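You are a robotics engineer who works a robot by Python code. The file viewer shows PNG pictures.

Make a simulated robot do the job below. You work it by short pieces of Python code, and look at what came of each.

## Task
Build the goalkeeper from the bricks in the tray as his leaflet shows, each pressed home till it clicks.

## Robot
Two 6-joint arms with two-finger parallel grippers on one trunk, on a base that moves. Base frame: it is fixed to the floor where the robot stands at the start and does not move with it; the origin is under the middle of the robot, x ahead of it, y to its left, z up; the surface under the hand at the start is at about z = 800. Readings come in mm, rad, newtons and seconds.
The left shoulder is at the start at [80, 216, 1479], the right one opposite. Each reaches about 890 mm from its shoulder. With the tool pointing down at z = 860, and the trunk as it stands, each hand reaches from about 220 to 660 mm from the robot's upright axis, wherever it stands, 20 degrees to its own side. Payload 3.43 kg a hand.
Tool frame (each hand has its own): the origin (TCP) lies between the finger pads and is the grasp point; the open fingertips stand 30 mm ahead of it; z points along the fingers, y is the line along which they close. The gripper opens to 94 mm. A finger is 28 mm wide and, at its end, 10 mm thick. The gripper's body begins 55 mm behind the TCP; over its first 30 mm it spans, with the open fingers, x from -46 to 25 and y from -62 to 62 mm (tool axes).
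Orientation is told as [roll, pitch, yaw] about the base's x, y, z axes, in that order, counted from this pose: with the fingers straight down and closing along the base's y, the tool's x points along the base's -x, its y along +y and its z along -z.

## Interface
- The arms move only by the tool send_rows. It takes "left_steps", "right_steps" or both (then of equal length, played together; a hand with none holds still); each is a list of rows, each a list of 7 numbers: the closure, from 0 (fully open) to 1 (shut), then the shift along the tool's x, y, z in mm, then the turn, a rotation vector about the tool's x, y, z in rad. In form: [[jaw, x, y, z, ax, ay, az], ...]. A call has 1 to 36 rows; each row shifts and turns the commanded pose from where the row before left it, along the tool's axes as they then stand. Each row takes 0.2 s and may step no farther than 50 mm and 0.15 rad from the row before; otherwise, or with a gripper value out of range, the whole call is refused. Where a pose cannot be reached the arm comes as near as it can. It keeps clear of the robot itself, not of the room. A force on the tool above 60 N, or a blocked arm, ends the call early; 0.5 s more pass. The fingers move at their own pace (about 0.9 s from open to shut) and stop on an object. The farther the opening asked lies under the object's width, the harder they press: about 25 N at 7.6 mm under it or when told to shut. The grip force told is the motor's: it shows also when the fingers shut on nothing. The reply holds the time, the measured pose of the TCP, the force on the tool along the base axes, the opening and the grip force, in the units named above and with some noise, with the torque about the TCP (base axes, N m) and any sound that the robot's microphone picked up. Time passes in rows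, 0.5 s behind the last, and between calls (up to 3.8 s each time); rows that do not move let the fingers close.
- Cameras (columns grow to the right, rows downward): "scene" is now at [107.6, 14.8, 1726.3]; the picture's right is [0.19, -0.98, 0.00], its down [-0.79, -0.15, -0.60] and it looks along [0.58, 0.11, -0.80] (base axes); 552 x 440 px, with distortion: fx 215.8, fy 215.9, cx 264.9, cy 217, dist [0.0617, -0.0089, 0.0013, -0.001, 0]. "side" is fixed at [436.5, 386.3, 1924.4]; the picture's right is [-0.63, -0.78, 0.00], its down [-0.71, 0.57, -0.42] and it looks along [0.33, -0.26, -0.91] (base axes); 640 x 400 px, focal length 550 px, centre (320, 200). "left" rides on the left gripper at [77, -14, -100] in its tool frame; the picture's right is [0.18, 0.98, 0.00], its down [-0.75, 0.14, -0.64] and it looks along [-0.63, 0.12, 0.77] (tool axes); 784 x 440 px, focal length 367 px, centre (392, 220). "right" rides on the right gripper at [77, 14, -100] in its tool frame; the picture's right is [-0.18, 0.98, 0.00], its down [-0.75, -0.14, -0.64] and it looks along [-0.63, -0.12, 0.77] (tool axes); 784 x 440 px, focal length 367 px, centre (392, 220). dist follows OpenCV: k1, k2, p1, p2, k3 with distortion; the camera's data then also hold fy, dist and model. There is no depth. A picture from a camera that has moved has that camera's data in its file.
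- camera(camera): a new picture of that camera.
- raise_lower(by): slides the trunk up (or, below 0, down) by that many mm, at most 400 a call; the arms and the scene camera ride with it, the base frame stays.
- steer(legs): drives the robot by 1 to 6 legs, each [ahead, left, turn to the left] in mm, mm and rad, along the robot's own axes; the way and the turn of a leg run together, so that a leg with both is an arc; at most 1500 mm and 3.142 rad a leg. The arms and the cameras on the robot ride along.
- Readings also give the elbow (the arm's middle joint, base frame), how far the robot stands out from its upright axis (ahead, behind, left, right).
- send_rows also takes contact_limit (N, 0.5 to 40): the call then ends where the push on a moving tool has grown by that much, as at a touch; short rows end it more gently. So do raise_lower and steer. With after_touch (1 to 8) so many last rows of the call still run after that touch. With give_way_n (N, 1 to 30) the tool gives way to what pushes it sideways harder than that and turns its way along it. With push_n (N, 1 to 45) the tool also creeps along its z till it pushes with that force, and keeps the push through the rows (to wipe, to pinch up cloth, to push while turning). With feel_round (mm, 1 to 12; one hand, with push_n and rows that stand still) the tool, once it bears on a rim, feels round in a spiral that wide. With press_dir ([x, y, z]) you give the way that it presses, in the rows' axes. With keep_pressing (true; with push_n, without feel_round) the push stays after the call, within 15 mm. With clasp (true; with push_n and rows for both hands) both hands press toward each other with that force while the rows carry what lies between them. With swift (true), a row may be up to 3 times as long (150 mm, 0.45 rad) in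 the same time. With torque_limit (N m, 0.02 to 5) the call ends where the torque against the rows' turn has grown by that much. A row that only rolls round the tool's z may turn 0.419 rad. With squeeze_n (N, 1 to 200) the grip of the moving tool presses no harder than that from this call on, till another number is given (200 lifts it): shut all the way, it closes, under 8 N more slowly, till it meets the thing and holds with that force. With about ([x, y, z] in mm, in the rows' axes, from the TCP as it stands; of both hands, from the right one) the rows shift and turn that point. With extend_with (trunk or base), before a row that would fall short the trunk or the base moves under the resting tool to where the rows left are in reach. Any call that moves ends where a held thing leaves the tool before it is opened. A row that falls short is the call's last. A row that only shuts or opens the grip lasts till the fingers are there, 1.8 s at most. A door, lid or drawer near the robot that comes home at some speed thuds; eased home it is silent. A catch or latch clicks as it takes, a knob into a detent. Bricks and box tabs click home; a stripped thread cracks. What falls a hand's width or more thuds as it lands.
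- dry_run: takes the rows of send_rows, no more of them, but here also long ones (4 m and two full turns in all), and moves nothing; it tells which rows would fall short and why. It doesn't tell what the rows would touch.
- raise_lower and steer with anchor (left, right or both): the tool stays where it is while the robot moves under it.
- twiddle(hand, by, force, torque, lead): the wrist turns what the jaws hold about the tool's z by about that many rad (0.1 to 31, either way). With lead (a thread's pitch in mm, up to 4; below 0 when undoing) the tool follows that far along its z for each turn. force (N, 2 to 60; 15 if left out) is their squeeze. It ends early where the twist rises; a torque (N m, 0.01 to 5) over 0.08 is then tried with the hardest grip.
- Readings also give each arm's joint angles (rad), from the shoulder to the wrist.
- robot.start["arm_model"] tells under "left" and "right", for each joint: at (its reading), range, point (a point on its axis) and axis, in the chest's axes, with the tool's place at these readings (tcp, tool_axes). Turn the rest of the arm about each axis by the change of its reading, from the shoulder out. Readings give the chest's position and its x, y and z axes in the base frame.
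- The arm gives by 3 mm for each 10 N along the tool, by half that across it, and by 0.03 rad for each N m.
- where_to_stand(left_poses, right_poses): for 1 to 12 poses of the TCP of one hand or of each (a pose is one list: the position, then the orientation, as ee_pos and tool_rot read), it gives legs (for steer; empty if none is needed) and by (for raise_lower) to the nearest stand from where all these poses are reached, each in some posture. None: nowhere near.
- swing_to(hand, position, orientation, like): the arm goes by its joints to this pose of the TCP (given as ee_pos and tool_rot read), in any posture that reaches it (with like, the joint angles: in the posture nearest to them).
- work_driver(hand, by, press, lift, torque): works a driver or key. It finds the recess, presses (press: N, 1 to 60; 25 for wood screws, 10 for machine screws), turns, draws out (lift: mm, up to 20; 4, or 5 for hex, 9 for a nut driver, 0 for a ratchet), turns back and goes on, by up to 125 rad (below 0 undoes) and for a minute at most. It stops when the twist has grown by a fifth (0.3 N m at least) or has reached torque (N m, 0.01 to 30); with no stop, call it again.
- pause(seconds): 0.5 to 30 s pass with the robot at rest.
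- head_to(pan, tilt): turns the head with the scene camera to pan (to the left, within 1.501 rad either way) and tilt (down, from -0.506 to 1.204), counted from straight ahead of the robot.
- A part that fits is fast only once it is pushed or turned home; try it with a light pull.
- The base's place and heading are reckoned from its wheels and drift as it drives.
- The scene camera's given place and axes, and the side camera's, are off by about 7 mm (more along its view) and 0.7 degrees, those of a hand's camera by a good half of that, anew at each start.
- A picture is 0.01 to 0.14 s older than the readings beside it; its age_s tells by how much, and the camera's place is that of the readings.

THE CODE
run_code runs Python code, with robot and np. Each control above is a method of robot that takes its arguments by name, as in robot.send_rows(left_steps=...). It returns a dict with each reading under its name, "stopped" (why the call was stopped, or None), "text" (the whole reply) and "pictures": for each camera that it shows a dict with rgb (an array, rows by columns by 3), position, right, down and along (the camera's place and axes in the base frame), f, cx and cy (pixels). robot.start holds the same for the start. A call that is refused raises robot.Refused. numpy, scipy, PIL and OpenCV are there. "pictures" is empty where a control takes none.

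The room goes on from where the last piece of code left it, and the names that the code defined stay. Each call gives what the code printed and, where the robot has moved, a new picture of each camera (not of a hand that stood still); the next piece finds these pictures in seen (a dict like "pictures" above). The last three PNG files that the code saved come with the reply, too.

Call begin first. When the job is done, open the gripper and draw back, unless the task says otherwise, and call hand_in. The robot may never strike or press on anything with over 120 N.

Request:
begin()

```text
The code runs in /workdir/runs/start0.
t: 0.0
left_ee_pos: [454.5, 305.5, 1018.0]
left_tool_rot: [0.001, 0.0, -0.001]
left_ft_force: [0.2, -0.3, -0.7]
left_torque: [-0.03, 0.02, -0.03]
left_gripper_width: 94.0
left_finger_force: 0.0
left_joint angles: [0.236, 0.122, 0.0, 1.883, 0.0, -2.005, -0.236]
left_elbow: [157.0, 234.4, 1123.8]
right_ee_pos: [650.0, -118.3, 1122.6]
right_tool_rot: [0.0, 0.0, 0.002]
right_ft_force: [-0.3, -0.4, 0.3]
right_torque: [-0.01, 0.03, 0.0]
right_gripper_width: 94.1
right_finger_force: 0.1
right_joint angles: [-0.169, 0.737, 0.0, 1.243, 0.0, -1.979, 0.169]
right_elbow: [347.9, -169.2, 1235.2]
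trunk travel left (down, up): [-811.0, 29.0]
robot x, y, heading: [3.1, -0.7, -0.001]
stands out: [695.0, 332.0, 368.0, 304.0]
chest position: [0.1, -0.2, 1478.2]
chest axes: [[1.0, 0.0, -0.0003], [0.0, 1.0, 0.0], [0.0003, 0.0, 1.0]]
head pan, tilt: [0.188, 0.932]
at 0 s; pictures: scene, right, left, side
```

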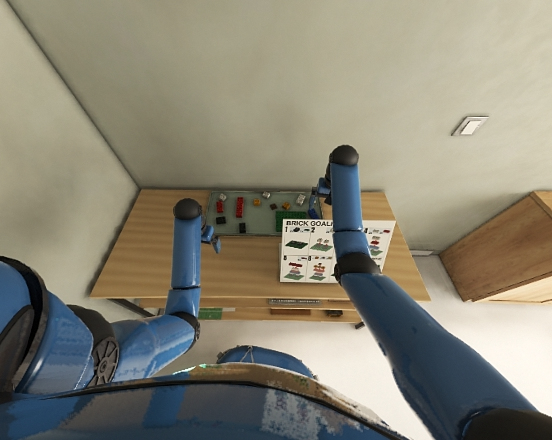

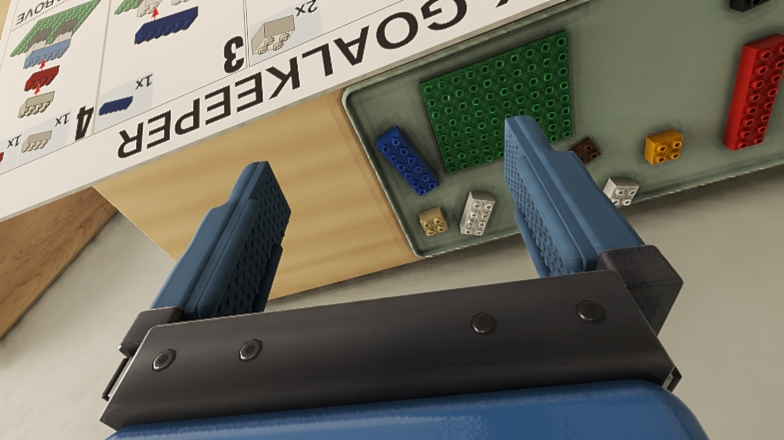

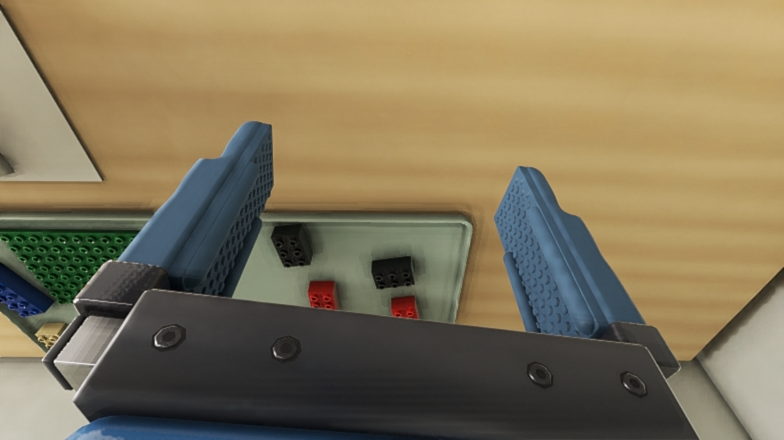

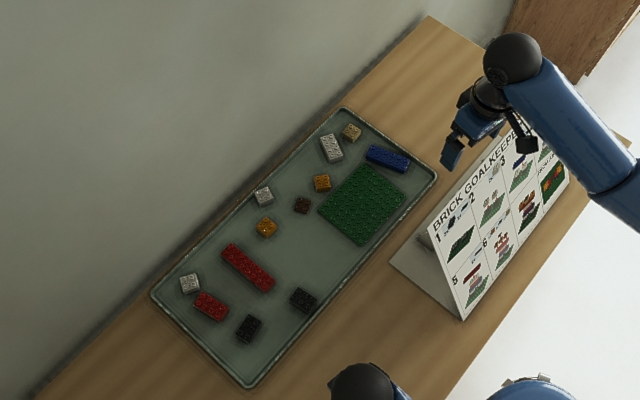

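```python
import numpy as np, cv2, json
from PIL import Image
print(robot.start.keys())
for k,v in robot.start.items():
    if k not in ('pictures','text'): print(k, v)
for c,p in robot.start['pictures'].items():
    print(c,{k:(v if k!='rgb' else v.shape) for k,v in p.items()})
def crop(rgb,x0,y0,x1,y1,s,name):
    im=Image.fromarray(rgb[y0:y1,x0:x1]).resize((int((x1-x0)*s),int((y1-y0)*s)),Image.LANCZOS); im.save(name)
P=robot.start['pictures']
crop(P['scene']['rgb'],190,170,410,300,5,'a.png')
crop(P['side']['rgb'],140,90,600,400,2.8,'b.png')
```

```text
dict_keys(['stopped', 'text', 't', 'left_ee_pos', 'left_tool_rot', 'left_ft_force', 'left_torque', 'left_gripper_width', 'left_finger_force', 'left_joint angles', 'left_elbow', 'right_ee_pos', 'right_tool_rot', 'right_ft_force', 'right_torque', 'right_gripper_width', 'right_finger_force', 'right_joint angles', 'right_elbow', 'trunk travel left (down, up)', 'robot x, y, heading', 'stands out', 'chest position', 'chest axes', 'head pan, tilt', 'pictures', 'arm_model'])
stopped None
t 0.0
left_ee_pos [454.5, 305.5, 1018.0]
left_tool_rot [0.001, 0.0, -0.001]
left_ft_force [0.2, -0.3, -0.7]
left_torque [-0.03, 0.02, -0.03]
left_gripper_width 94.0
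left_finger_force 0.0
left_joint angles [0.236, 0.122, 0.0, 1.883, 0.0, -2.005, -0.236]
left_elbow [157.0, 234.4, 1123.8]
right_ee_pos [650.0, -118.3, 1122.6]
right_tool_rot [0.0, 0.0, 0.002]
right_ft_force [-0.3, -0.4, 0.3]
right_torque [-0.01, 0.03, 0.0]
right_gripper_width 94.1
right_finger_force 0.1
right_joint angles [-0.169, 0.737, 0.0, 1.243, 0.0, -1.979, 0.169]
right_elbow [347.9, -169.2, 1235.2]
trunk travel left (down, up) [-811.0, 29.0]
robot x, y, heading [3.1, -0.7, -0.001]
stands out [695.0, 332.0, 368.0, 304.0]
chest position [0.1, -0.2, 1478.2]
chest axes [[1.0, 0.0, -0.0003], [0.0, 1.0, 0.0], [0.0003, 0.0, 1.0]]
head pan, tilt [0.188, 0.932]
arm_model {'left': {'at': [0.23597, 0.12147, 0.0, 1.88338, 0.0, -2.00486, -0.23597], 'range': [[-1.8675, 1.8675], [-1.15192, 2.16421], [0.0, 0.0], [0.03491, 2.56563], [-2.86234, 2.86234], [-2.00713, 2.00713], [-3.00197, 3.00197]], 'point': [[79.6, 215.6, 102.1], [79.6, 215.6, 0.2], [92.5, 218.7, -107.7], [158.1, 234.4, -355.0], [262.9, 259.6, -345.8], [453.4, 305.4, -255.0], [453.4, 305.4, -325.0]], 'axis': [[-0.0003, 0.0, 1.0], [0.2338, -0.9723, 0.0], [0.0, 0.0, 0.0], [0.2338, -0.9723, 0.0], [-0.882, -0.2121, -0.4207], [0.2338, -0.9723, 0.0], [-0.0003, -0.0001, 1.0]], 'slides': [False, False, False, False, False, False, False], 'tcp': [453.4, 305.4, -460.0], 'tool_axes': [[-1.0, 0.0, -0.0003], [0.0, 1.0, 0.0001], [0.0003, 0.0001, -1.0]]}, 'right': {'at': [-0.16982, 0.73653, 0.0, 1.24267, -0.00017, -1.9792, 0.16947], 'range': [[-1.8675, 1.8675], [-1.15192, 2.16421], [0.0, 0.0], [0.03491, 2.56563], [-2.86234, 2.86234], [-2.00713, 2.00713], [-3.00197, 3.00197]], 'point': [[79.6, -215.7, 102.1], [79.6, -215.7, 0.2], [151.6, -203.3, -80.3], [346.7, -169.9, -243.3], [453.1, -151.7, -236.9], [648.4, -118.2, -151.1], [648.4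, -118.2, -221.1]], 'axis': [[0.0003, 0.0, -1.0], [0.169, -0.9856, 0.0], [0.0, 0.0, 0.0], [0.169, -0.9856, 0.0], [0.9044, 0.1551, 0.3974], [0.1689, -0.9856, 0.0002], [0.0003, -0.0001, -1.0]], 'slides': [False, False, False, False, False, False, False], 'tcp': [648.4, -118.2, -356.1], 'tool_axes': [[-1.0, -0.0003, -0.0003], [-0.0003, 1.0, -0.0001], [0.0003, -0.0001, -1.0]]}}
scene {'position': array([ 107.6,   14.8, 1726.3]), 'right': array([ 0.1876, -0.9822,  0.    ]), 'down': array([-0.7892, -0.1508, -0.5954]), 'along': array([ 0.5848,  0.1117, -0.8035]), 'f': 215.8, 'cx': 264.9, 'cy': 217.0, 'fy': 215.9, 'dist': array([ 0.0617, -0.0089,  0.0013, -0.001 ,  0.    ]), 'model': 'radial', 'age_s': 0.13, 'rgb': (440, 552, 3)}
right {'position': array([ 572.8, -103.7, 1223.8]), 'right': array([ 1.828e-01,  9.832e-01, -4.000e-04]), 'down': array([ 0.7553, -0.1401,  0.6403]), 'along': array([ 0.6294, -0.1174, -0.7681]), 'f': 366.9, 'cx': 392.0, 'cy': 220.0, 'age_s': 0.116, 'rgb': (440, 784, 3)}
left {'position': array([ 376.8,  291.3, 1117.7]), 'right': array([-1.850e-01,  9.827e-01, -4.000e-04]), 'down': array([0.7531, 0.1421, 0.6425]), 'along': array([ 0.6314,  0.1186, -0.7663]), 'f': 366.9, 'cx': 392.0, 'cy': 220.0, 'age_s': 0.115, 'rgb': (440, 784, 3)}
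side {'position': array([ 436.5,  386.3, 1924.4]), 'right': array([-0.6277, -0.7784,  0.    ]), 'down': array([-0.7066,  0.5698, -0.4196]), 'along': array([ 0.3266, -0.2634, -0.9077]), 'f': 549.5, 'cx': 320.0, 'cy': 200.0, 'age_s': 0.111, 'rgb': (400, 640, 3)}
at 0 s; pictures: a.png, b.png
```

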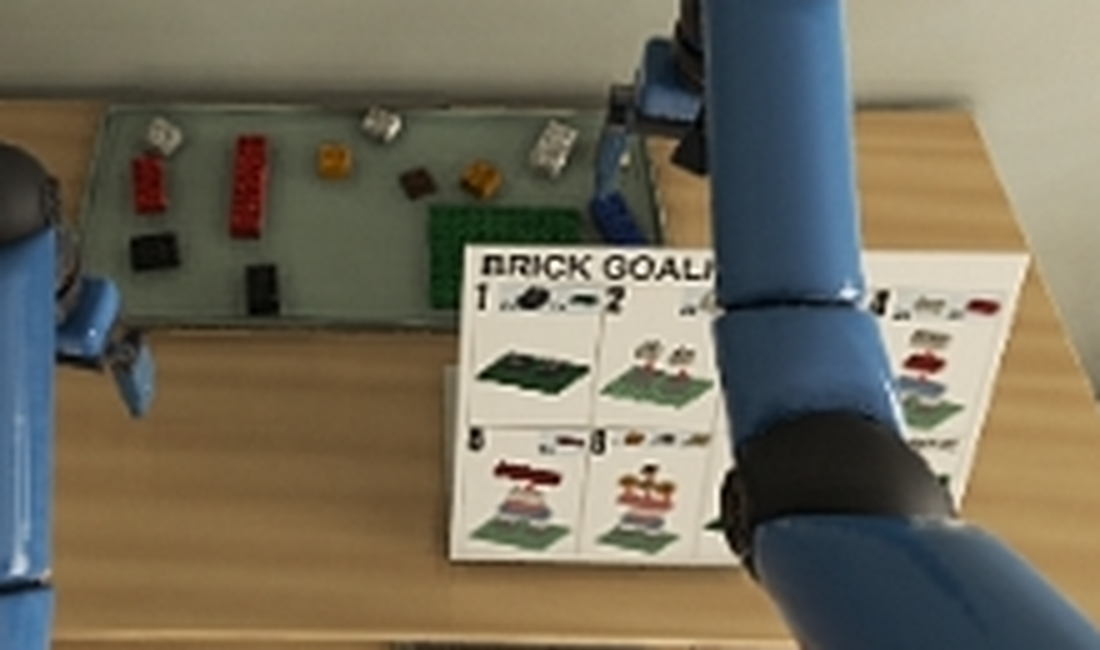

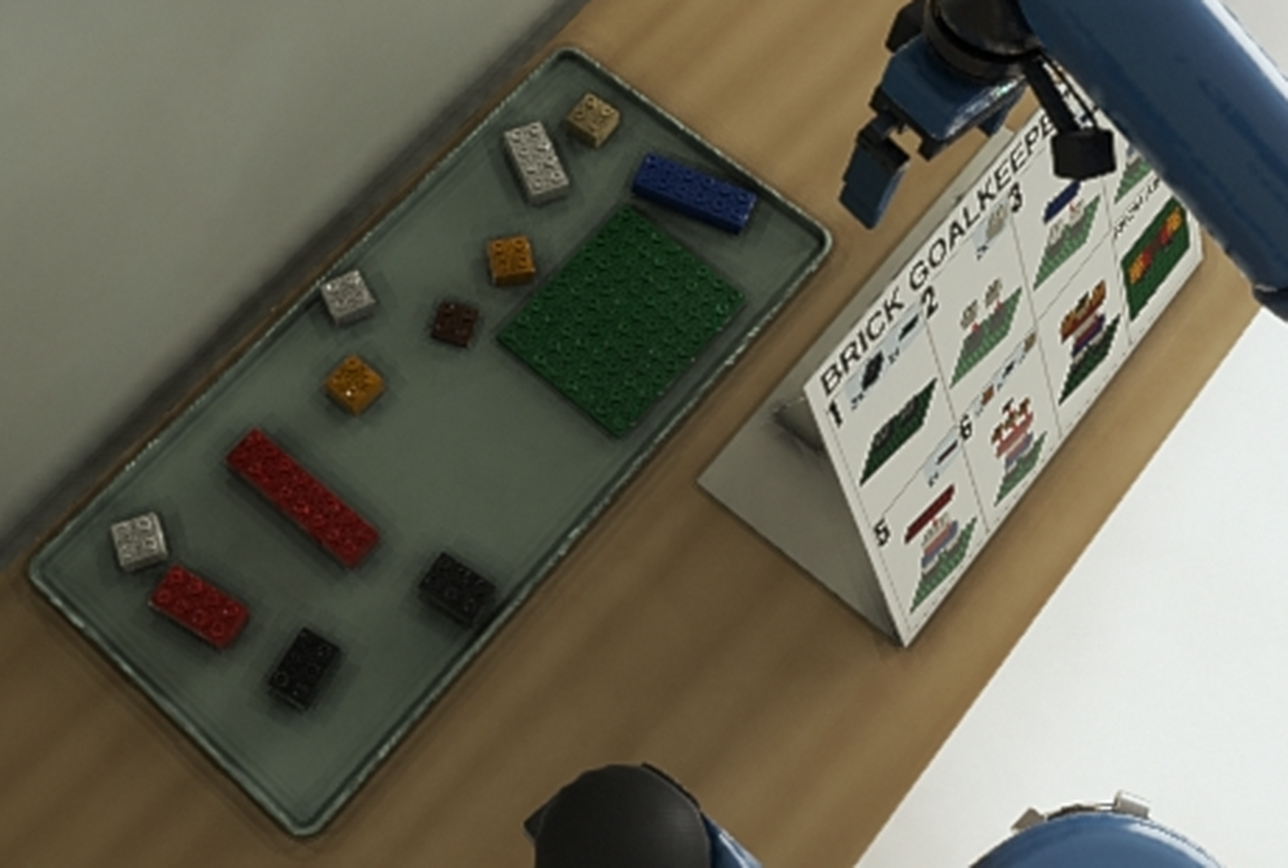

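```python
from scipy.spatial.transform import Rotation as Rot
R0=np.diag([-1.,1,-1])
def Rof(rpy): return Rot.from_euler('xyz',rpy).as_matrix()@R0
def rpyof(R): return Rot.from_matrix(R@R0.T).as_euler('xyz')
def ray(p,u,v):
    if 'dist' in p:
        K=np.array([[p['f'],0,p['cx']],[0,p.get('fy',p['f']),p['cy']],[0,0,1]])
        x,y=cv2.undistortPoints(np.array([[[u,v]]],float),K,np.array(p['dist']))[0,0]
    else: x=(u-p['cx'])/p['f']; y=(v-p['cy'])/p['f']
    d=np.array(p['along'])+x*np.array(p['right'])+y*np.array(p['down']); return d/np.linalg.norm(d)
def unproj(p,u,v,z):
    d=ray(p,u,v); o=np.array(p['position']); return o+d*(z-o[2])/d[2]
def proj(p,X):
    X=np.atleast_2d(X)-np.array(p['position']); z=X@p['along']; x=X@p['right']/z; y=X@p['down']/z
    if 'dist' in p:
        k1,k2,p1,p2,k3=p['dist']; r2=x*x+y*y; g=1+k1*r2+k2*r2**2+k3*r2**3
        x,y=x*g+2*p1*x*y+p2*(r2+2*x*x), y*g+p1*(r2+2*y*y)+2*p2*x*y
    return np.stack([p['cx']+p['f']*x,p['cy']+p.get('fy',p['f'])*y],-1)
def tri(obs):
    A=np.zeros((3,3));b=np.zeros(3)
    for p,u,v in obs:
        d=ray(p,u,v);M=np.eye(3)-np.outer(d,d);A+=M;b+=M@np.array(p['position'])
    return np.linalg.solve(A,b)
np.set_printoptions(precision=2,suppress=True,linewidth=150)
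S=P['side']; C=P['scene']
sb=lambda x,y:(140+x/2.8,90+y/2.8)
sa=lambda x,y:(190+x/5,170+y/5)
for n,(x,y) in dict(g1=(628,205),g2=(746,298),g3=(617,436),g4=(497,340),t1=(568,45),t2=(833,242),t3=(305,838),t4=(25,570),st1=(697,482),st2=(905,645),st3=(1203,258)).items():
    print(n,unproj(S,*sb(x,y),805))
for n,(x,y) in dict(tan=(594,115),w24=(534,160),blue=(696,186),o1=(511,257),br=(455,321),w1=(346,293),o2=(353,381),r28=(300,497),w2=(137,540),r24=(198,604),k1=(303,668),k2=(457,584)).items():
    print(n,unproj(S,*sb(x,y),822))
print('leaf TL',tri([(S,*sb(806,382)),(C,*sa(466,245))]))
print('leaf BL',tri([(S,*sb(905,645)),(C,*sa(451,558))]))
print('g4',tri([(S,*sb(497,340)),(C,*sa(431,207))]))
print('TR', unproj(C,*sa(1030,254),1000))
for n,(x,y) in dict(a=(140,189),b=(384,192),c=(430,300),d=(90,296)).items(): print(n,unproj(C,x,y,800))
```

```text
g1 [847.95 -77.28 805.  ]
g2 [724.04 -95.53 805.  ]
g3 [699.8  61.9 805. ]
g4 [820.97  83.36 805.  ]
t1 [1000.6  -140.18  805.  ]
t2 [ 716.68 -185.27  805.  ]
t3 [611.38 422.   805.  ]
t4 [895.73 473.14 805.  ]
st1 [633.33  38.69 805.  ]
st2 [445.73   3.91 805.  ]
st3 [ 517.12 -409.43  805.  ]
tan [ 924.51 -104.14  822.  ]
w24 [922.45 -37.44 822.  ]
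blue [ 820.13 -125.19  822.  ]
o1 [864.69  33.76 822.  ]
br [848.57 103.46 822.  ]
w1 [921.99 155.7  822.  ]
o2 [858.01 196.18 822.  ]
r28 [807.74 282.64 822.  ]
w2 [856.33 395.6  822.  ]
r24 [788.38 387.45 822.  ]
k1 [703.12 355.19 822.  ]
k2 [682.13 232.2  822.  ]
leaf TL [ 589.01   33.8  1074.75]
leaf BL [444.31  11.22 821.93]
g4 [815.17  88.11 820.52]
TR [ 717.71 -410.49 1000.  ]
a [844.86 890.19 800.  ]
b [1086.06 -494.66  800.  ]
c [ 498.06 -590.63  800.  ]
d [256.64 767.04 800.  ]
at 0 s; pictures: none, as the robot has not moved
```

```python
last=dict(robot.start)
JAW={'left':0.,'right':0.}
def upd(r):
    global last
    last={**last,**{k:v for k,v in r.items()}}
    return r
def pose(h): return np.array(last[h+'_ee_pos'],float), Rof(last[h+'_tool_rot'])
def mkrows(p0,R0_,wps,jaw,step=40,astep=0.12):
    rows=[];p=np.array(p0,float);R=R0_
    for (p1,R1) in wps:
        p1=np.array(p1,float); R1=R if R1 is None else R1
        rv=Rot.from_matrix(R.T@R1).as_rotvec()
        n=max(1,int(np.ceil(max(np.linalg.norm(p1-p)/step,np.linalg.norm(rv)/astep))))
        d=(p1-p)/n
        for i in range(n):
            rows.append([float(jaw),*map(float,R.T@d),*map(float,rv/n)])
            R=R@Rot.from_rotvec(rv/n).as_matrix()
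        p=p1
    return rows
def brief(r,h):
    print(h,'pos',np.array(r[h+'_ee_pos']),'rot',r[h+'_tool_rot'],'F',r[h+'_ft_force'],'w',r[h+'_gripper_width'],'gf',r[h+'_finger_force'],'stop',r['stopped'])
def move(h,wps,jaw=None,step=40,astep=0.12,quiet=False,**kw):
    if jaw is not None: JAW[h]=jaw
    p,R=pose(h)
    rows=mkrows(p,R,wps,JAW[h],step,astep)
    while rows:
        r=upd(robot.send_rows(**{h+'_steps':rows[:36]},**kw)); rows=rows[36:]
        if r['stopped']: break
    if not quiet: brief(r,h)
    return r
def dry(h,wps):
    p,R=pose(h)
    rows=mkrows(p,R,wps,JAW[h],step=100,astep=0.3)
    r=robot.dry_run(**{h+'_steps':rows}); print(r['text']); return r
dry('right',[((650,-118,1170),Rof([0,-0.25,0])),((520,-200,1180),Rof([0,-0.5,0.1])),((390,-240,1100),Rof([0,-0.6,0.3]))])
print(Rof([0,-0.6,0.3]))
for z in (200,300,400): print(unproj(S,525,378,z),unproj(C,258,347,z))
```

```text
every row is in reach
[[-0.79 -0.3   0.54]
 [-0.24  0.96  0.17]
 [-0.56  0.   -0.83]]
[ 211.02 -223.77  200.  ] [258.84  85.31 200.  ]
[ 224.09 -188.39  300.  ] [248.93  80.69 300.  ]
[ 237.17 -153.01  400.  ] [239.02  76.07 400.  ]
at 0 s; pictures: scene, side
```

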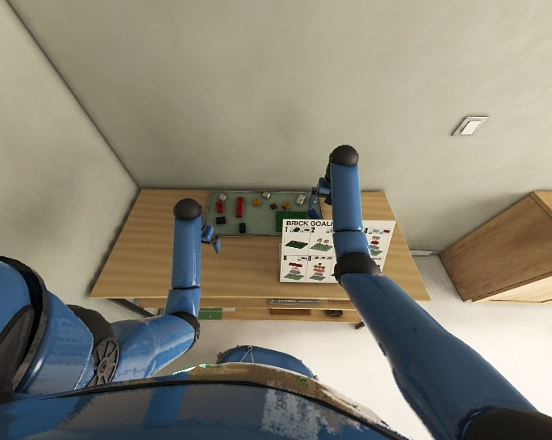

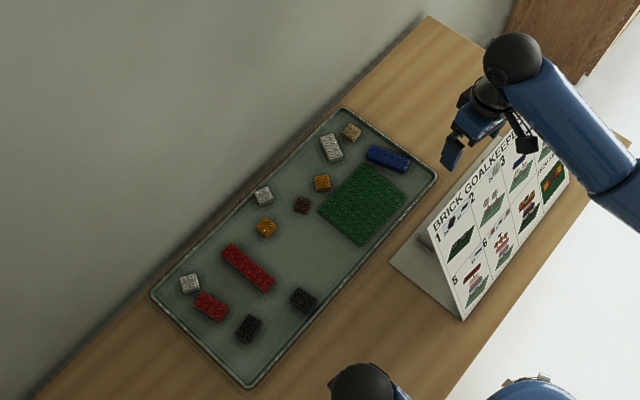

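```python
def Rz(a): return Rot.from_euler('z',a).as_matrix()
def Ry(a): return Rot.from_euler('y',a).as_matrix()
def Rx(a): return Rot.from_euler('x',a).as_matrix()
Rv=Rz(0.17)@Ry(-0.6)@Rz(0.18)@R0
r=move('right',[((650,-118,1170),Rof([0,-0.25,0])),((520,-200,1185),Rof([0,-0.5,0.1])),((400,-230,1090),Rv)],step=30)
print(r['text'])
p=r['pictures']['right']
Image.fromarray(p['rgb'][::-1,::-1]).resize((1568,880),Image.LANCZOS).save('a.png')
```

```text
right pos [ 396.7 -228.4 1089.3] rot [-0.124, -0.59, 0.386] F [-0.5, 0.3, 0.1] w 94.1 gf 0.1 stop None
t: 3.5
left_ee_pos: [453.1, 305.9, 1017.9]
left_tool_rot: [0.001, 0.0, -0.001]
left_ft_force: [-0.5, 0.1, -0.2]
left_torque: [0.0, -0.06, -0.03]
left_gripper_width: 94.0
left_finger_force: 0.1
left_joint angles: [0.236, 0.122, 0.0, 1.883, 0.0, -2.005, -0.236]
left_elbow: [157.0, 234.4, 1123.8]
right_ee_pos: [396.7, -228.4, 1089.3]
right_tool_rot: [-0.124, -0.59, 0.386]
right_ft_force: [-0.5, 0.3, 0.1]
right_torque: [-0.02, 0.0, -0.02]
right_gripper_width: 94.1
right_finger_force: 0.1
right_joint angles: [0.159, -0.333, 0.0, 2.45, 0.18, -1.543, -0.457]
right_elbow: [-1.5, -201.4, 1125.7]
right joints allow a turn about the tool's z of: [3.316, -2.443]
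trunk travel left (down, up): [-811.0, 29.0]
robot x, y, heading: [3.1, -0.7, -0.001]
stands out: [501.0, 332.0, 367.0, 304.0]
chest position: [-1.1, -0.2, 1478.6]
chest axes: [[1.0, 0.0001, 0.0005], [-0.0001, 1.0, -0.0001], [-0.0005, 0.0001, 1.0]]
head pan, tilt: [0.188, 0.932]
Traceback (most recent call last):
  File "code4", line 8, in <module>
    p=r['pictures']['right']
      ~~~~~~~~~~~~~^^^^^^^^^
KeyError: 'right'
at 4 s; pictures: scene, right, side
```

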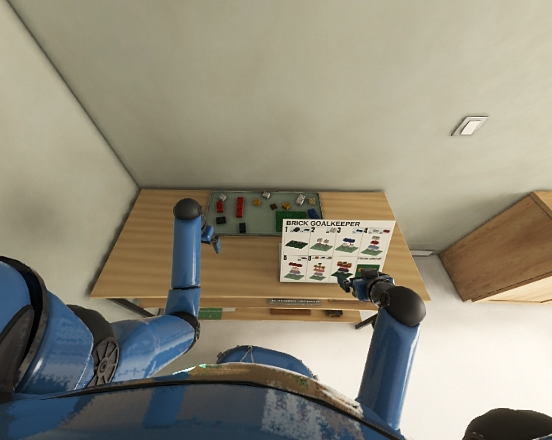

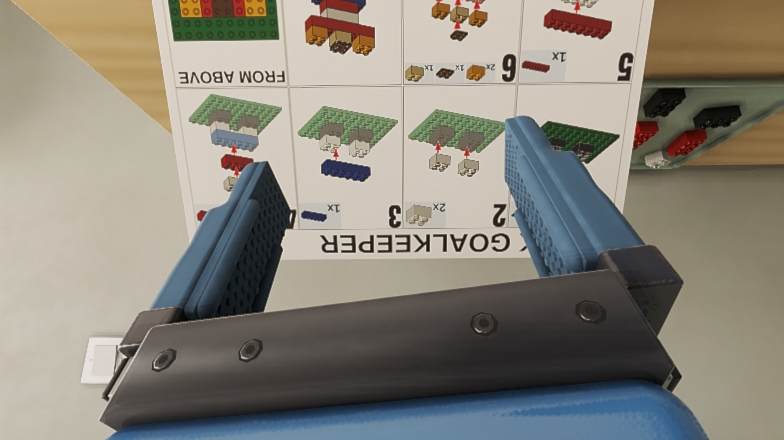

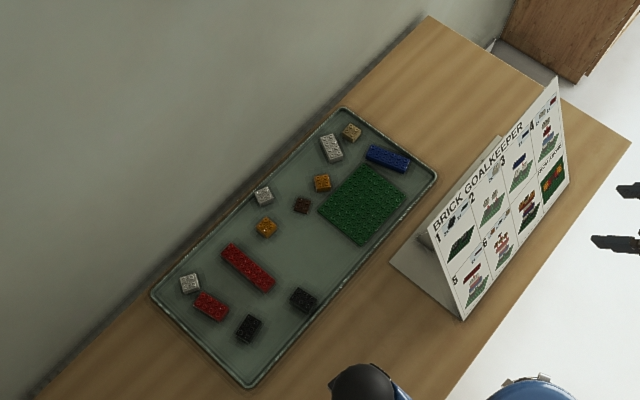

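```python
def cam(c):
    r=upd(robot.camera(camera=c)); return r['pictures'][c]
pr=seen['right']; S=seen['side']; C=seen['scene']
TL=tri([(S,427.5,226.5),(pr,620,251),(C,283,219)])
TR=tri([(S,556,76),(pr,189,261),(C,396,220.7)])
BL=tri([(S,463,320.5),(C,280,281.5)])
BR=tri([(S,569.5,182),(C,379,283)])
print(TL,TR,BL,BR,np.linalg.norm(TL-TR),np.linalg.norm(TL-BL))
for X in (TL,TR,BL,BR): print(proj(S,X),proj(pr,X),proj(C,X))
p,R=pose('right')
print(R.T@(pr['position']-p), R.T@pr['right'],R.T@pr['down'],R.T@pr['along'])
crop(pr['rgb'][::-1,::-1],120,160,640,440,3,'a.png')
```

```text
[ 593.78   31.98 1062.36] [ 663.97 -380.21 1066.27] [444.24  12.06 822.39] [ 515.18 -390.17  830.57] 418.1487190001095 283.45096594741756
[[424.95 228.86]] [[620.76 253.63]] [[284.5  219.32]]
[[556.37  76.36]] [[197.14 258.68]] [[398.31 220.71]]
[[462.91 321.58]] [[691.48 -91.12]] [[280.39 281.21]]
[[569.35 182.45]] [[160.79 -76.16]] [[379.21 282.88]]
[ 76.25  13.62 -99.96] [-0.18  0.98 -0.  ] [-0.75 -0.14 -0.64] [-0.63 -0.12  0.77]
at 4 s; pictures: a.png
```

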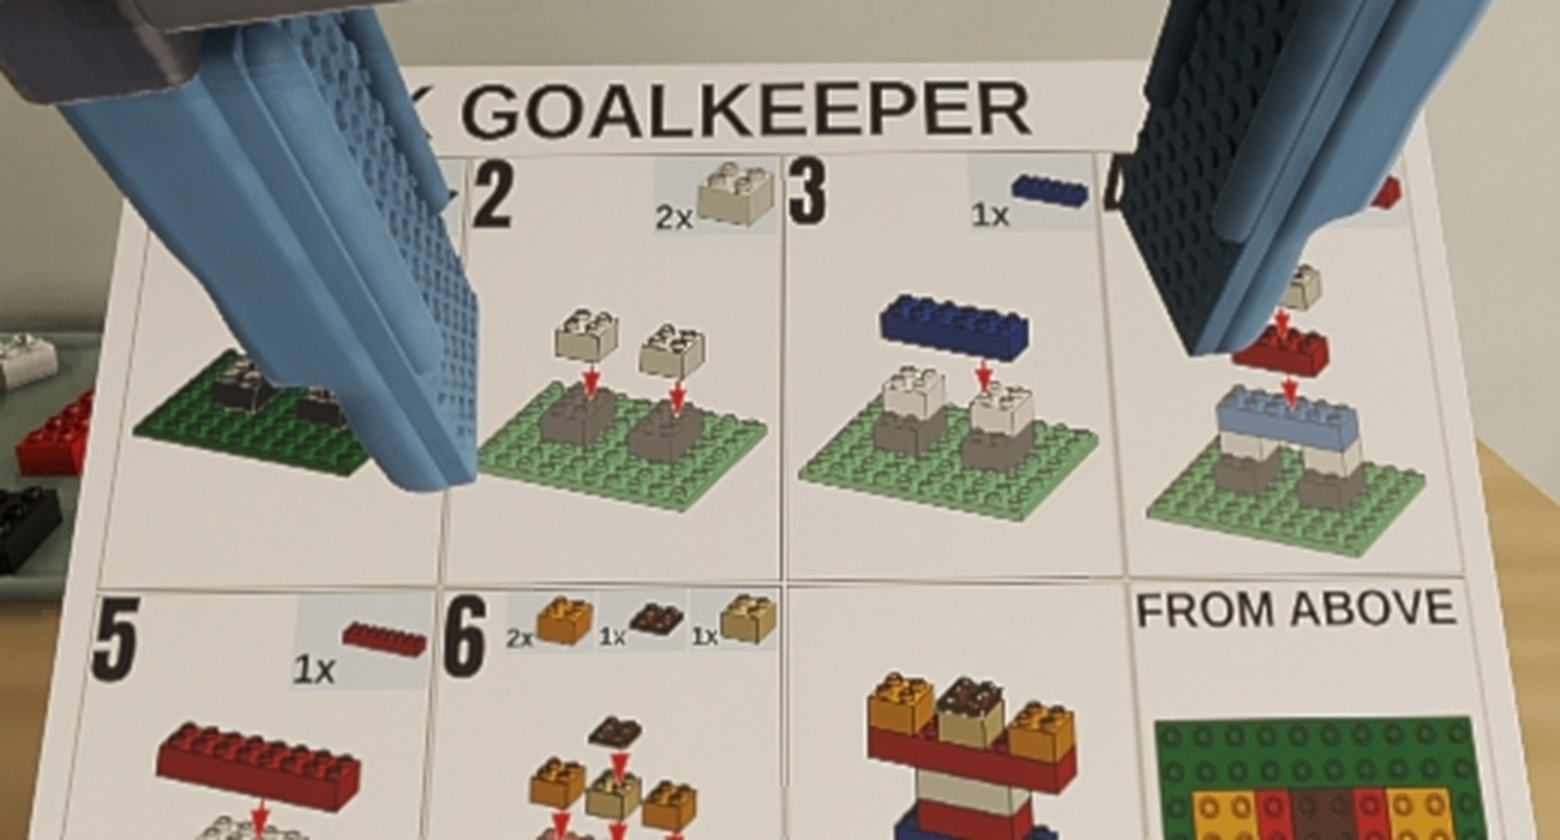

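```python
CAMT={'right':np.array([77,14,-100.]),'left':np.array([77,-14,-100.])}
lr=(TR-TL+BR-BL); lr[2]=0; lr/=np.linalg.norm(lr)
ld=(BL-TL+BR-TR); ld-=lr*(ld@lr); ld/=np.linalg.norm(ld)
ln=np.cross(ld,lr); print(ln)
if ln[0]>0: ln=-ln
def leafpose(a,b,dist=200):
    c=TL+lr*a+ld*b+ln*dist
    return c-Rv@CAMT['right'],Rv
for a,b in [(65,100),(160,100),(260,100),(355,100),(355,225),(260,225),(160,225),(65,225)]:
    pp,RR=leafpose(a,b); print(pp,[round((pp+RR@np.array([x,y,30])-TL)@ln) for x in(-14,14) for y in (-57,57)])
dry('right',[leafpose(a,b) for a,b in [(355,100),(260,100),(160,100),(65,100),(65,225),(160,225),(260,225),(355,225)]])
```

```text
[-0.83 -0.14  0.53]
[ 504.91  -49.57 1045.8 ] [40, 48, 51, 59]
[ 521.13 -143.17 1045.8 ] [40, 48, 51, 59]
[ 538.21 -241.7  1045.8 ] [40, 48, 51, 59]
[ 554.43 -335.31 1045.8 ] [40, 48, 51, 59]
[ 488.87 -346.67  939.98] [40, 48, 51, 59]
[ 472.65 -253.06  939.98] [40, 48, 51, 59]
[ 455.58 -154.53  939.98] [40, 48, 51, 59]
[439.36 -60.93 939.98] [40, 48, 51, 59]
every row is in reach
at 4 s; pictures: scene, side
```

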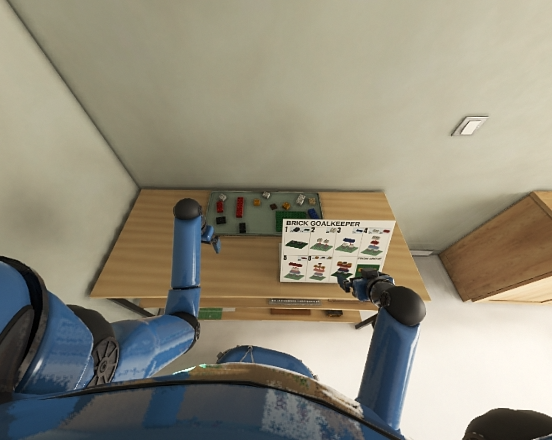

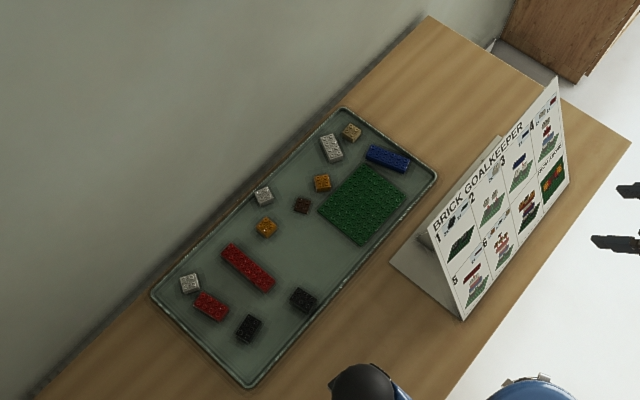

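```python
def rect(p,O,ex,ey,w,h,s):
    a,b=np.meshgrid(np.arange(int(w*s))/s,np.arange(int(h*s))/s)
    X=O+a[...,None]*ex+b[...,None]*ey
    uv=proj(p,X.reshape(-1,3)).reshape(*a.shape,2).astype(np.float32)
    return cv2.remap(p['rgb'],uv[...,0],uv[...,1],cv2.INTER_CUBIC)
LP={}
for i,(a,b) in [(4,(355,95)),(3,(260,95)),(2,(160,95)),(1,(65,95))]:
    r=move('right',[leafpose(a,b)],step=25)
    if r['stopped']: break
    LP[i]=cam('right')
def panel(i,s=6):
    a=[65,160,260,355][(i-1)%4]; b=95 if i<5 else 220
    return rect(LP[i],TL+lr*(a-62)+ld*(b-68),lr,ld,124,140,s)
Image.fromarray(np.hstack([panel(1),panel(2)])).save('a.png')
Image.fromarray(np.hstack([panel(3),panel(4)])).save('b.png')
```

```text
right pos [ 558.6 -337.9 1050.7] rot [-0.12, -0.588, 0.387] F [0.7, -0.1, 0.2] w 94.1 gf 0.0 stop None
right pos [ 539.8 -239.9 1050. ] rot [-0.121, -0.589, 0.383] F [0.5, -0.4, 0.4] w 94.1 gf 0.1 stop None
right pos [ 525.4 -142.5 1049.9] rot [-0.126, -0.586, 0.392] F [0.5, 0.3, 0.9] w 94.1 gf 0.0 stop None
right pos [ 507.8  -48.  1049.3] rot [-0.126, -0.586, 0.392] F [0.1, -0.1, -0.5] w 94.1 gf 0.0 stop None
at 9 s; pictures: scene, right, side, a.png, b.png
```

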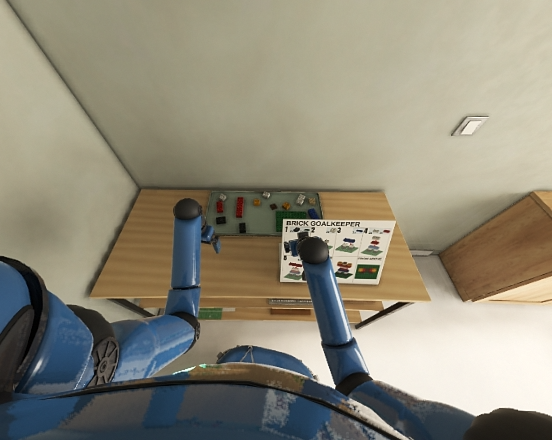

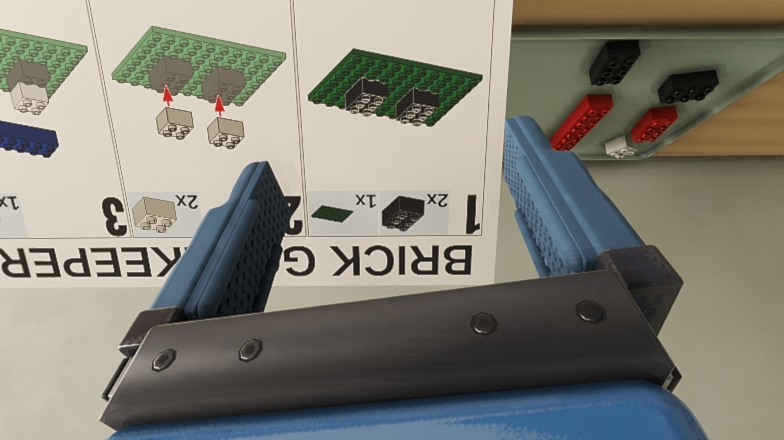

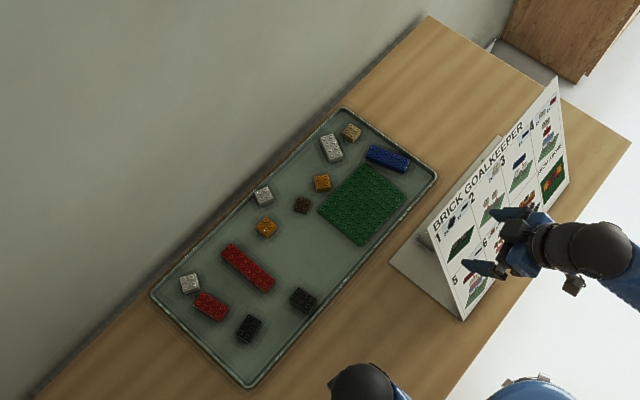

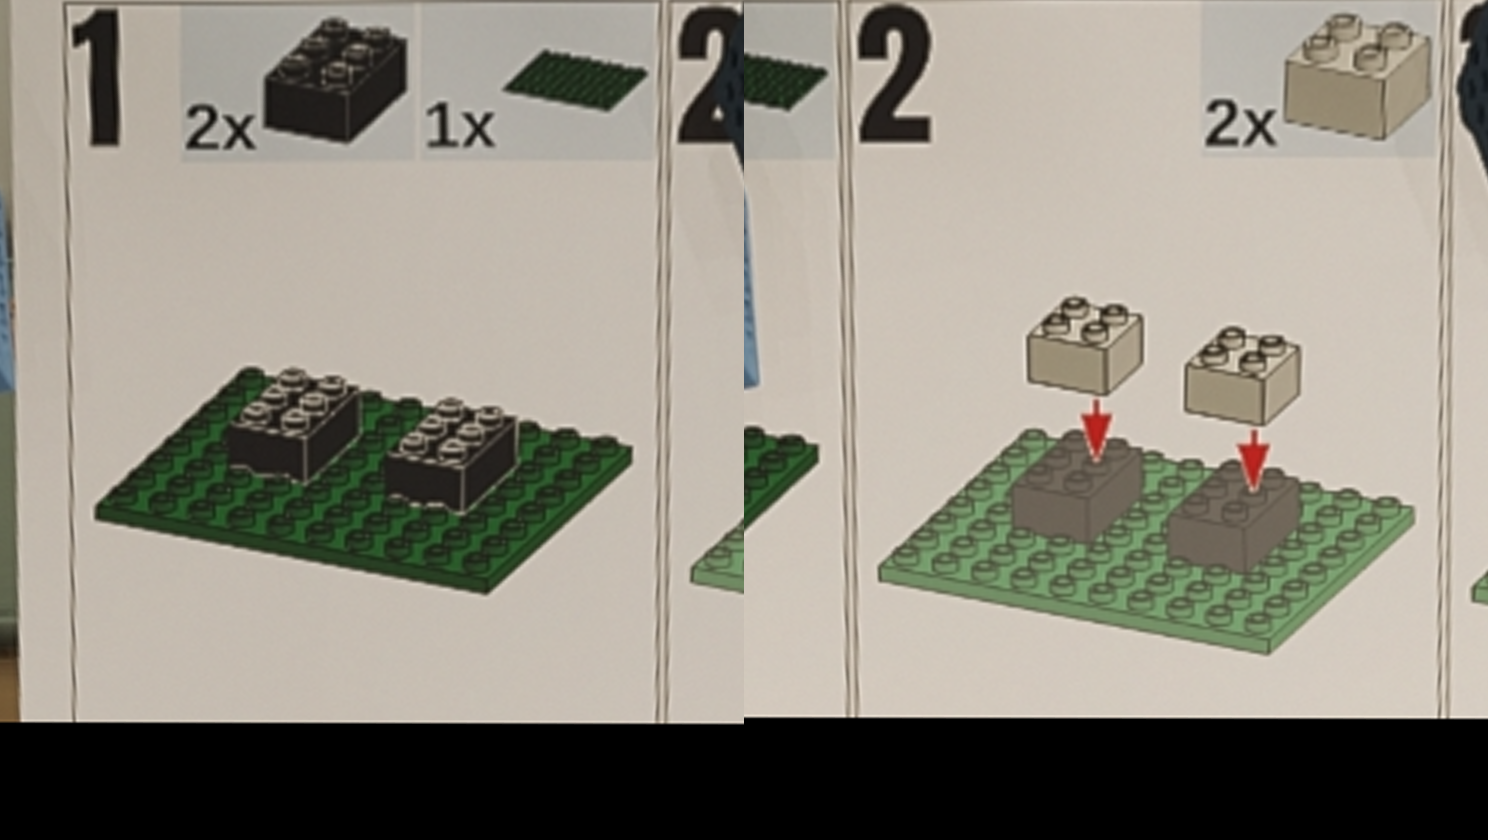

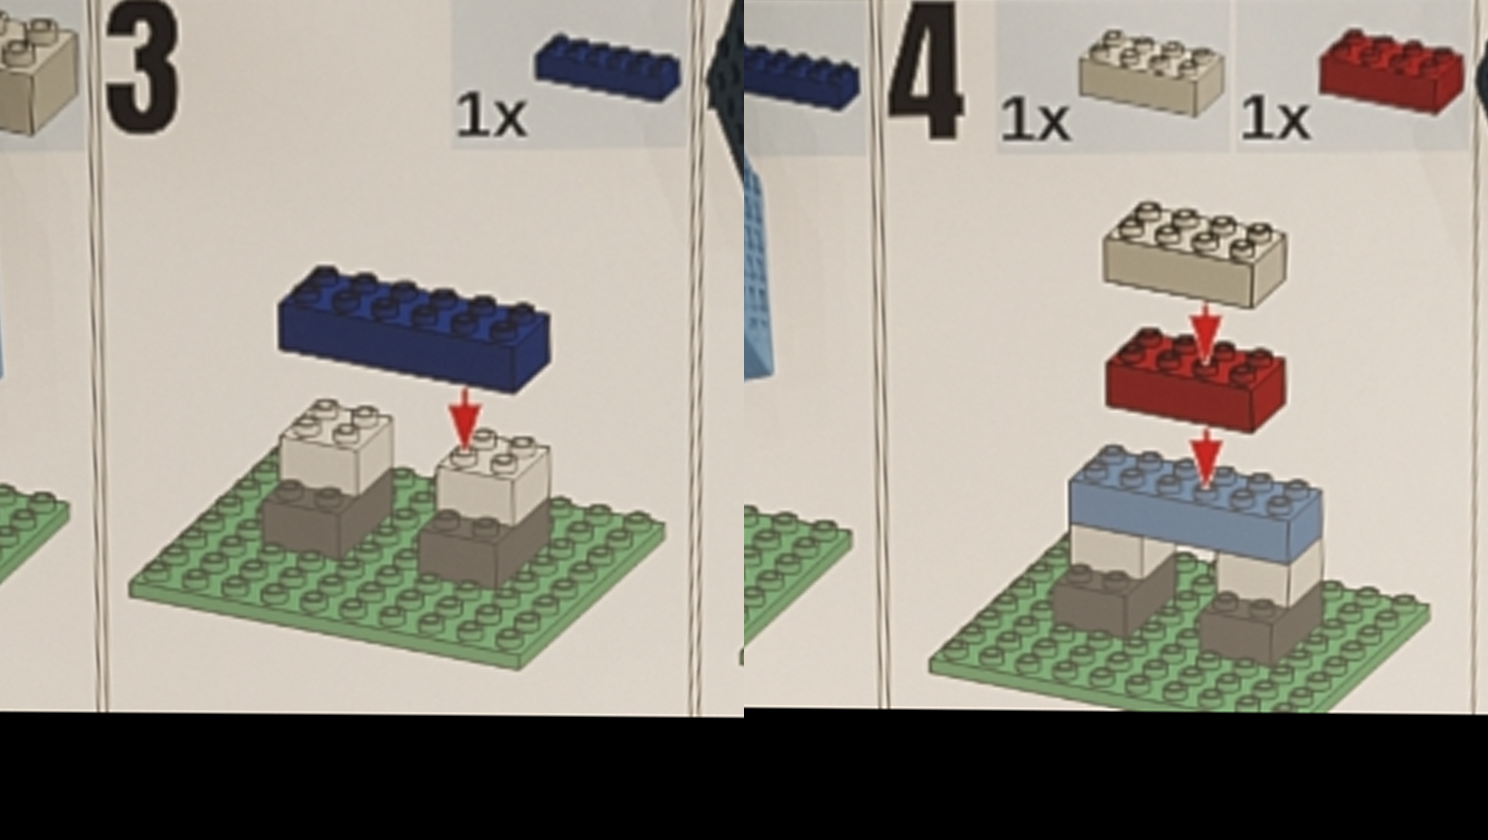

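```python
for i,(a,b) in [(5,(65,235)),(6,(160,235)),(7,(260,235)),(8,(355,235))]:
    r=move('right',[leafpose(a,b)],step=25)
    if r['stopped']: break
    LP[i]=cam('right')
Image.fromarray(np.hstack([panel(5),panel(6)])).save('a.png')
Image.fromarray(np.hstack([panel(7),panel(8)])).save('b.png')
```

```text
right pos [432.3 -63.4 930.6] rot [-0.116, -0.591, 0.383] F [-0.2, 0.1, 0.1] w 94.1 gf 0.0 stop None
right pos [ 452.  -154.5  932. ] rot [-0.114, -0.59, 0.381] F [-0.2, 0.0, -0.1] w 94.1 gf 0.0 stop None
right pos [ 466.7 -253.6  932.4] rot [-0.125, -0.589, 0.39] F [-0.3, -0.2, 0.1] w 94.1 gf 0.0 stop None
right pos [ 482.8 -349.8  931.7] rot [-0.125, -0.589, 0.39] F [0.3, -0.5, 0.4] w 94.1 gf 0.1 stop None
at 15 s; pictures: scene, right, side, a.png, b.png
```

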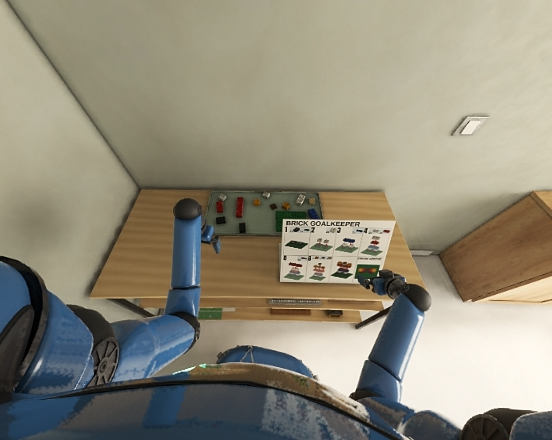

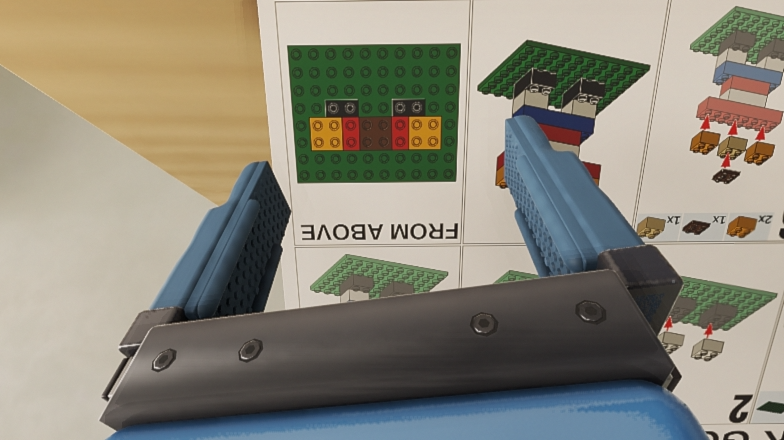

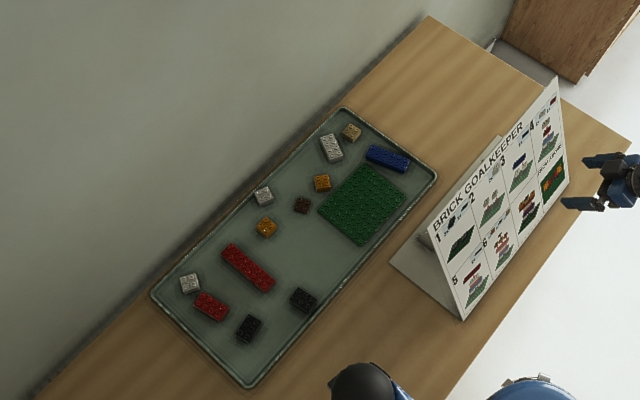

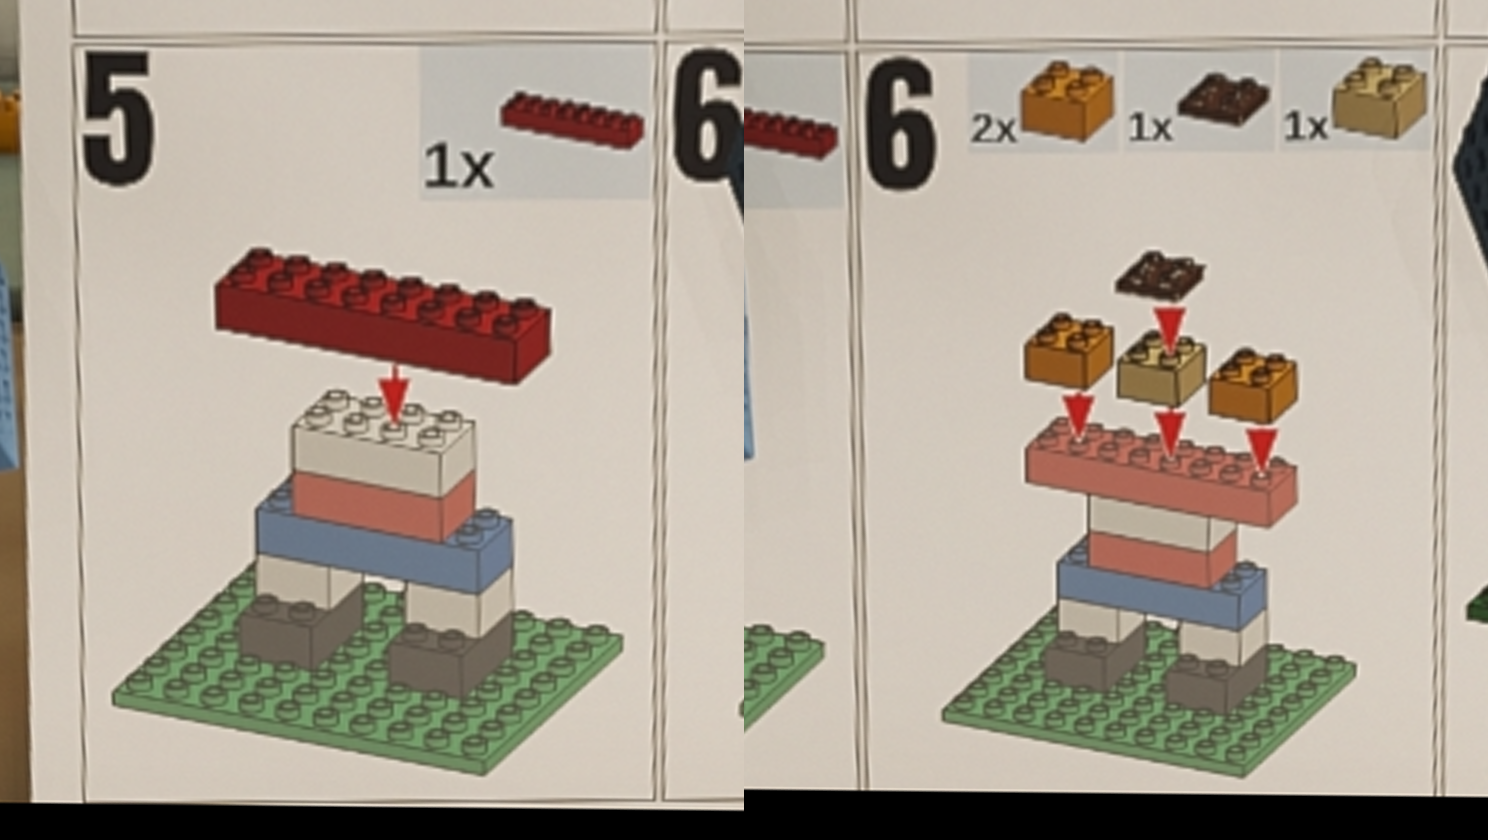

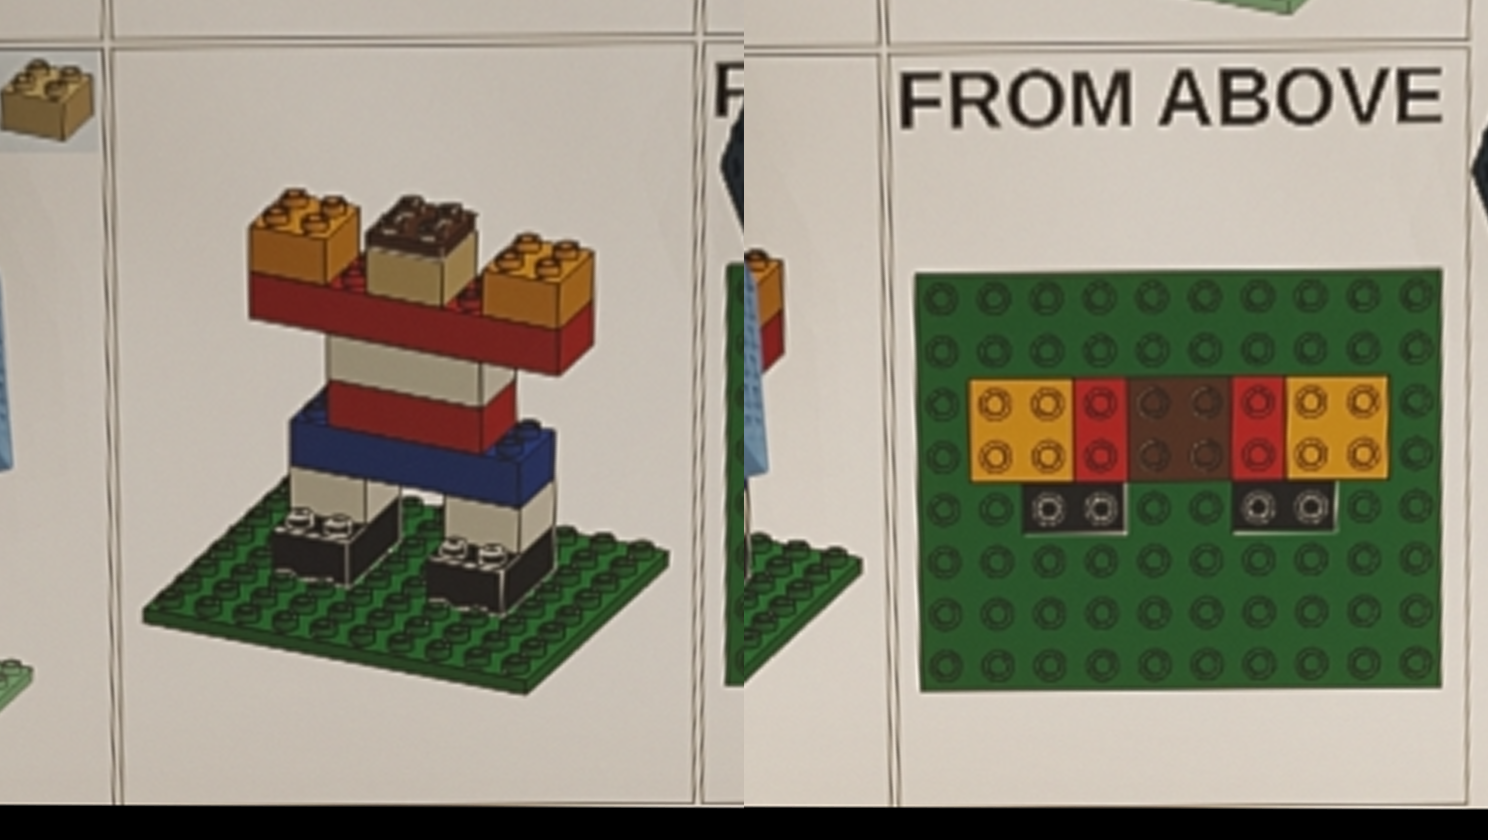

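```python
TH=0.17
U=np.array([np.cos(TH),np.sin(TH),0]);V=np.array([-np.sin(TH),np.cos(TH),0]);Z=np.array([0,0,1.])
def uv(X): X=np.array(X); return np.array([X@U,X@V,X[2]])
def xy(u,v,z): return u*U+v*V+z*Z
wps=[((400,-380,980),Rv),((350,-430,950),Rof([0,0,0.9])),((330,-430,930),Rof([0,0,1.74]))]
r=dry('right',wps)
if 'every row' in r['text']:
    r=move('right',wps,step=25); print(r['text'])
```

```text
every row is in reach
right pos [ 331.  -427.9  929.8] rot [-0.001, -0.003, 1.74] F [-0.8, -0.1, 0.3] w 94.1 gf 0.0 stop None
t: 19.5
left_ee_pos: [453.7, 305.1, 1019.5]
left_tool_rot: [0.001, 0.0, -0.001]
left_ft_force: [0.6, -0.1, -0.2]
left_torque: [-0.03, -0.02, -0.02]
left_gripper_width: 94.0
left_finger_force: 0.1
left_joint angles: [0.236, 0.122, 0.0, 1.883, 0.0, -2.005, -0.236]
left_elbow: [157.0, 234.4, 1123.8]
right_ee_pos: [331.0, -427.9, 929.8]
right_tool_rot: [-0.001, -0.003, 1.74]
right_ft_force: [-0.8, -0.1, 0.3]
right_torque: [0.0, -0.03, -0.01]
right_gripper_width: 94.1
right_finger_force: 0.0
right_joint angles: [0.703, -0.077, 0.0, 1.822, 0.003, -1.749, -2.443]
right_elbow: [87.0, -219.7, 1115.7]
right joints allow a turn about the tool's z of: [5.411, -0.524]
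trunk travel left (down, up): [-811.0, 29.0]
robot x, y, heading: [3.1, -0.7, -0.001]
stands out: [501.0, 332.0, 367.0, 532.0]
chest position: [0.6, -0.3, 1478.4]
chest axes: [[1.0, 0.0, -0.0001], [0.0, 1.0, 0.0], [0.0001, 0.0, 1.0]]
head pan, tilt: [0.188, 0.932]
at 20 s; pictures: scene, right, side
```

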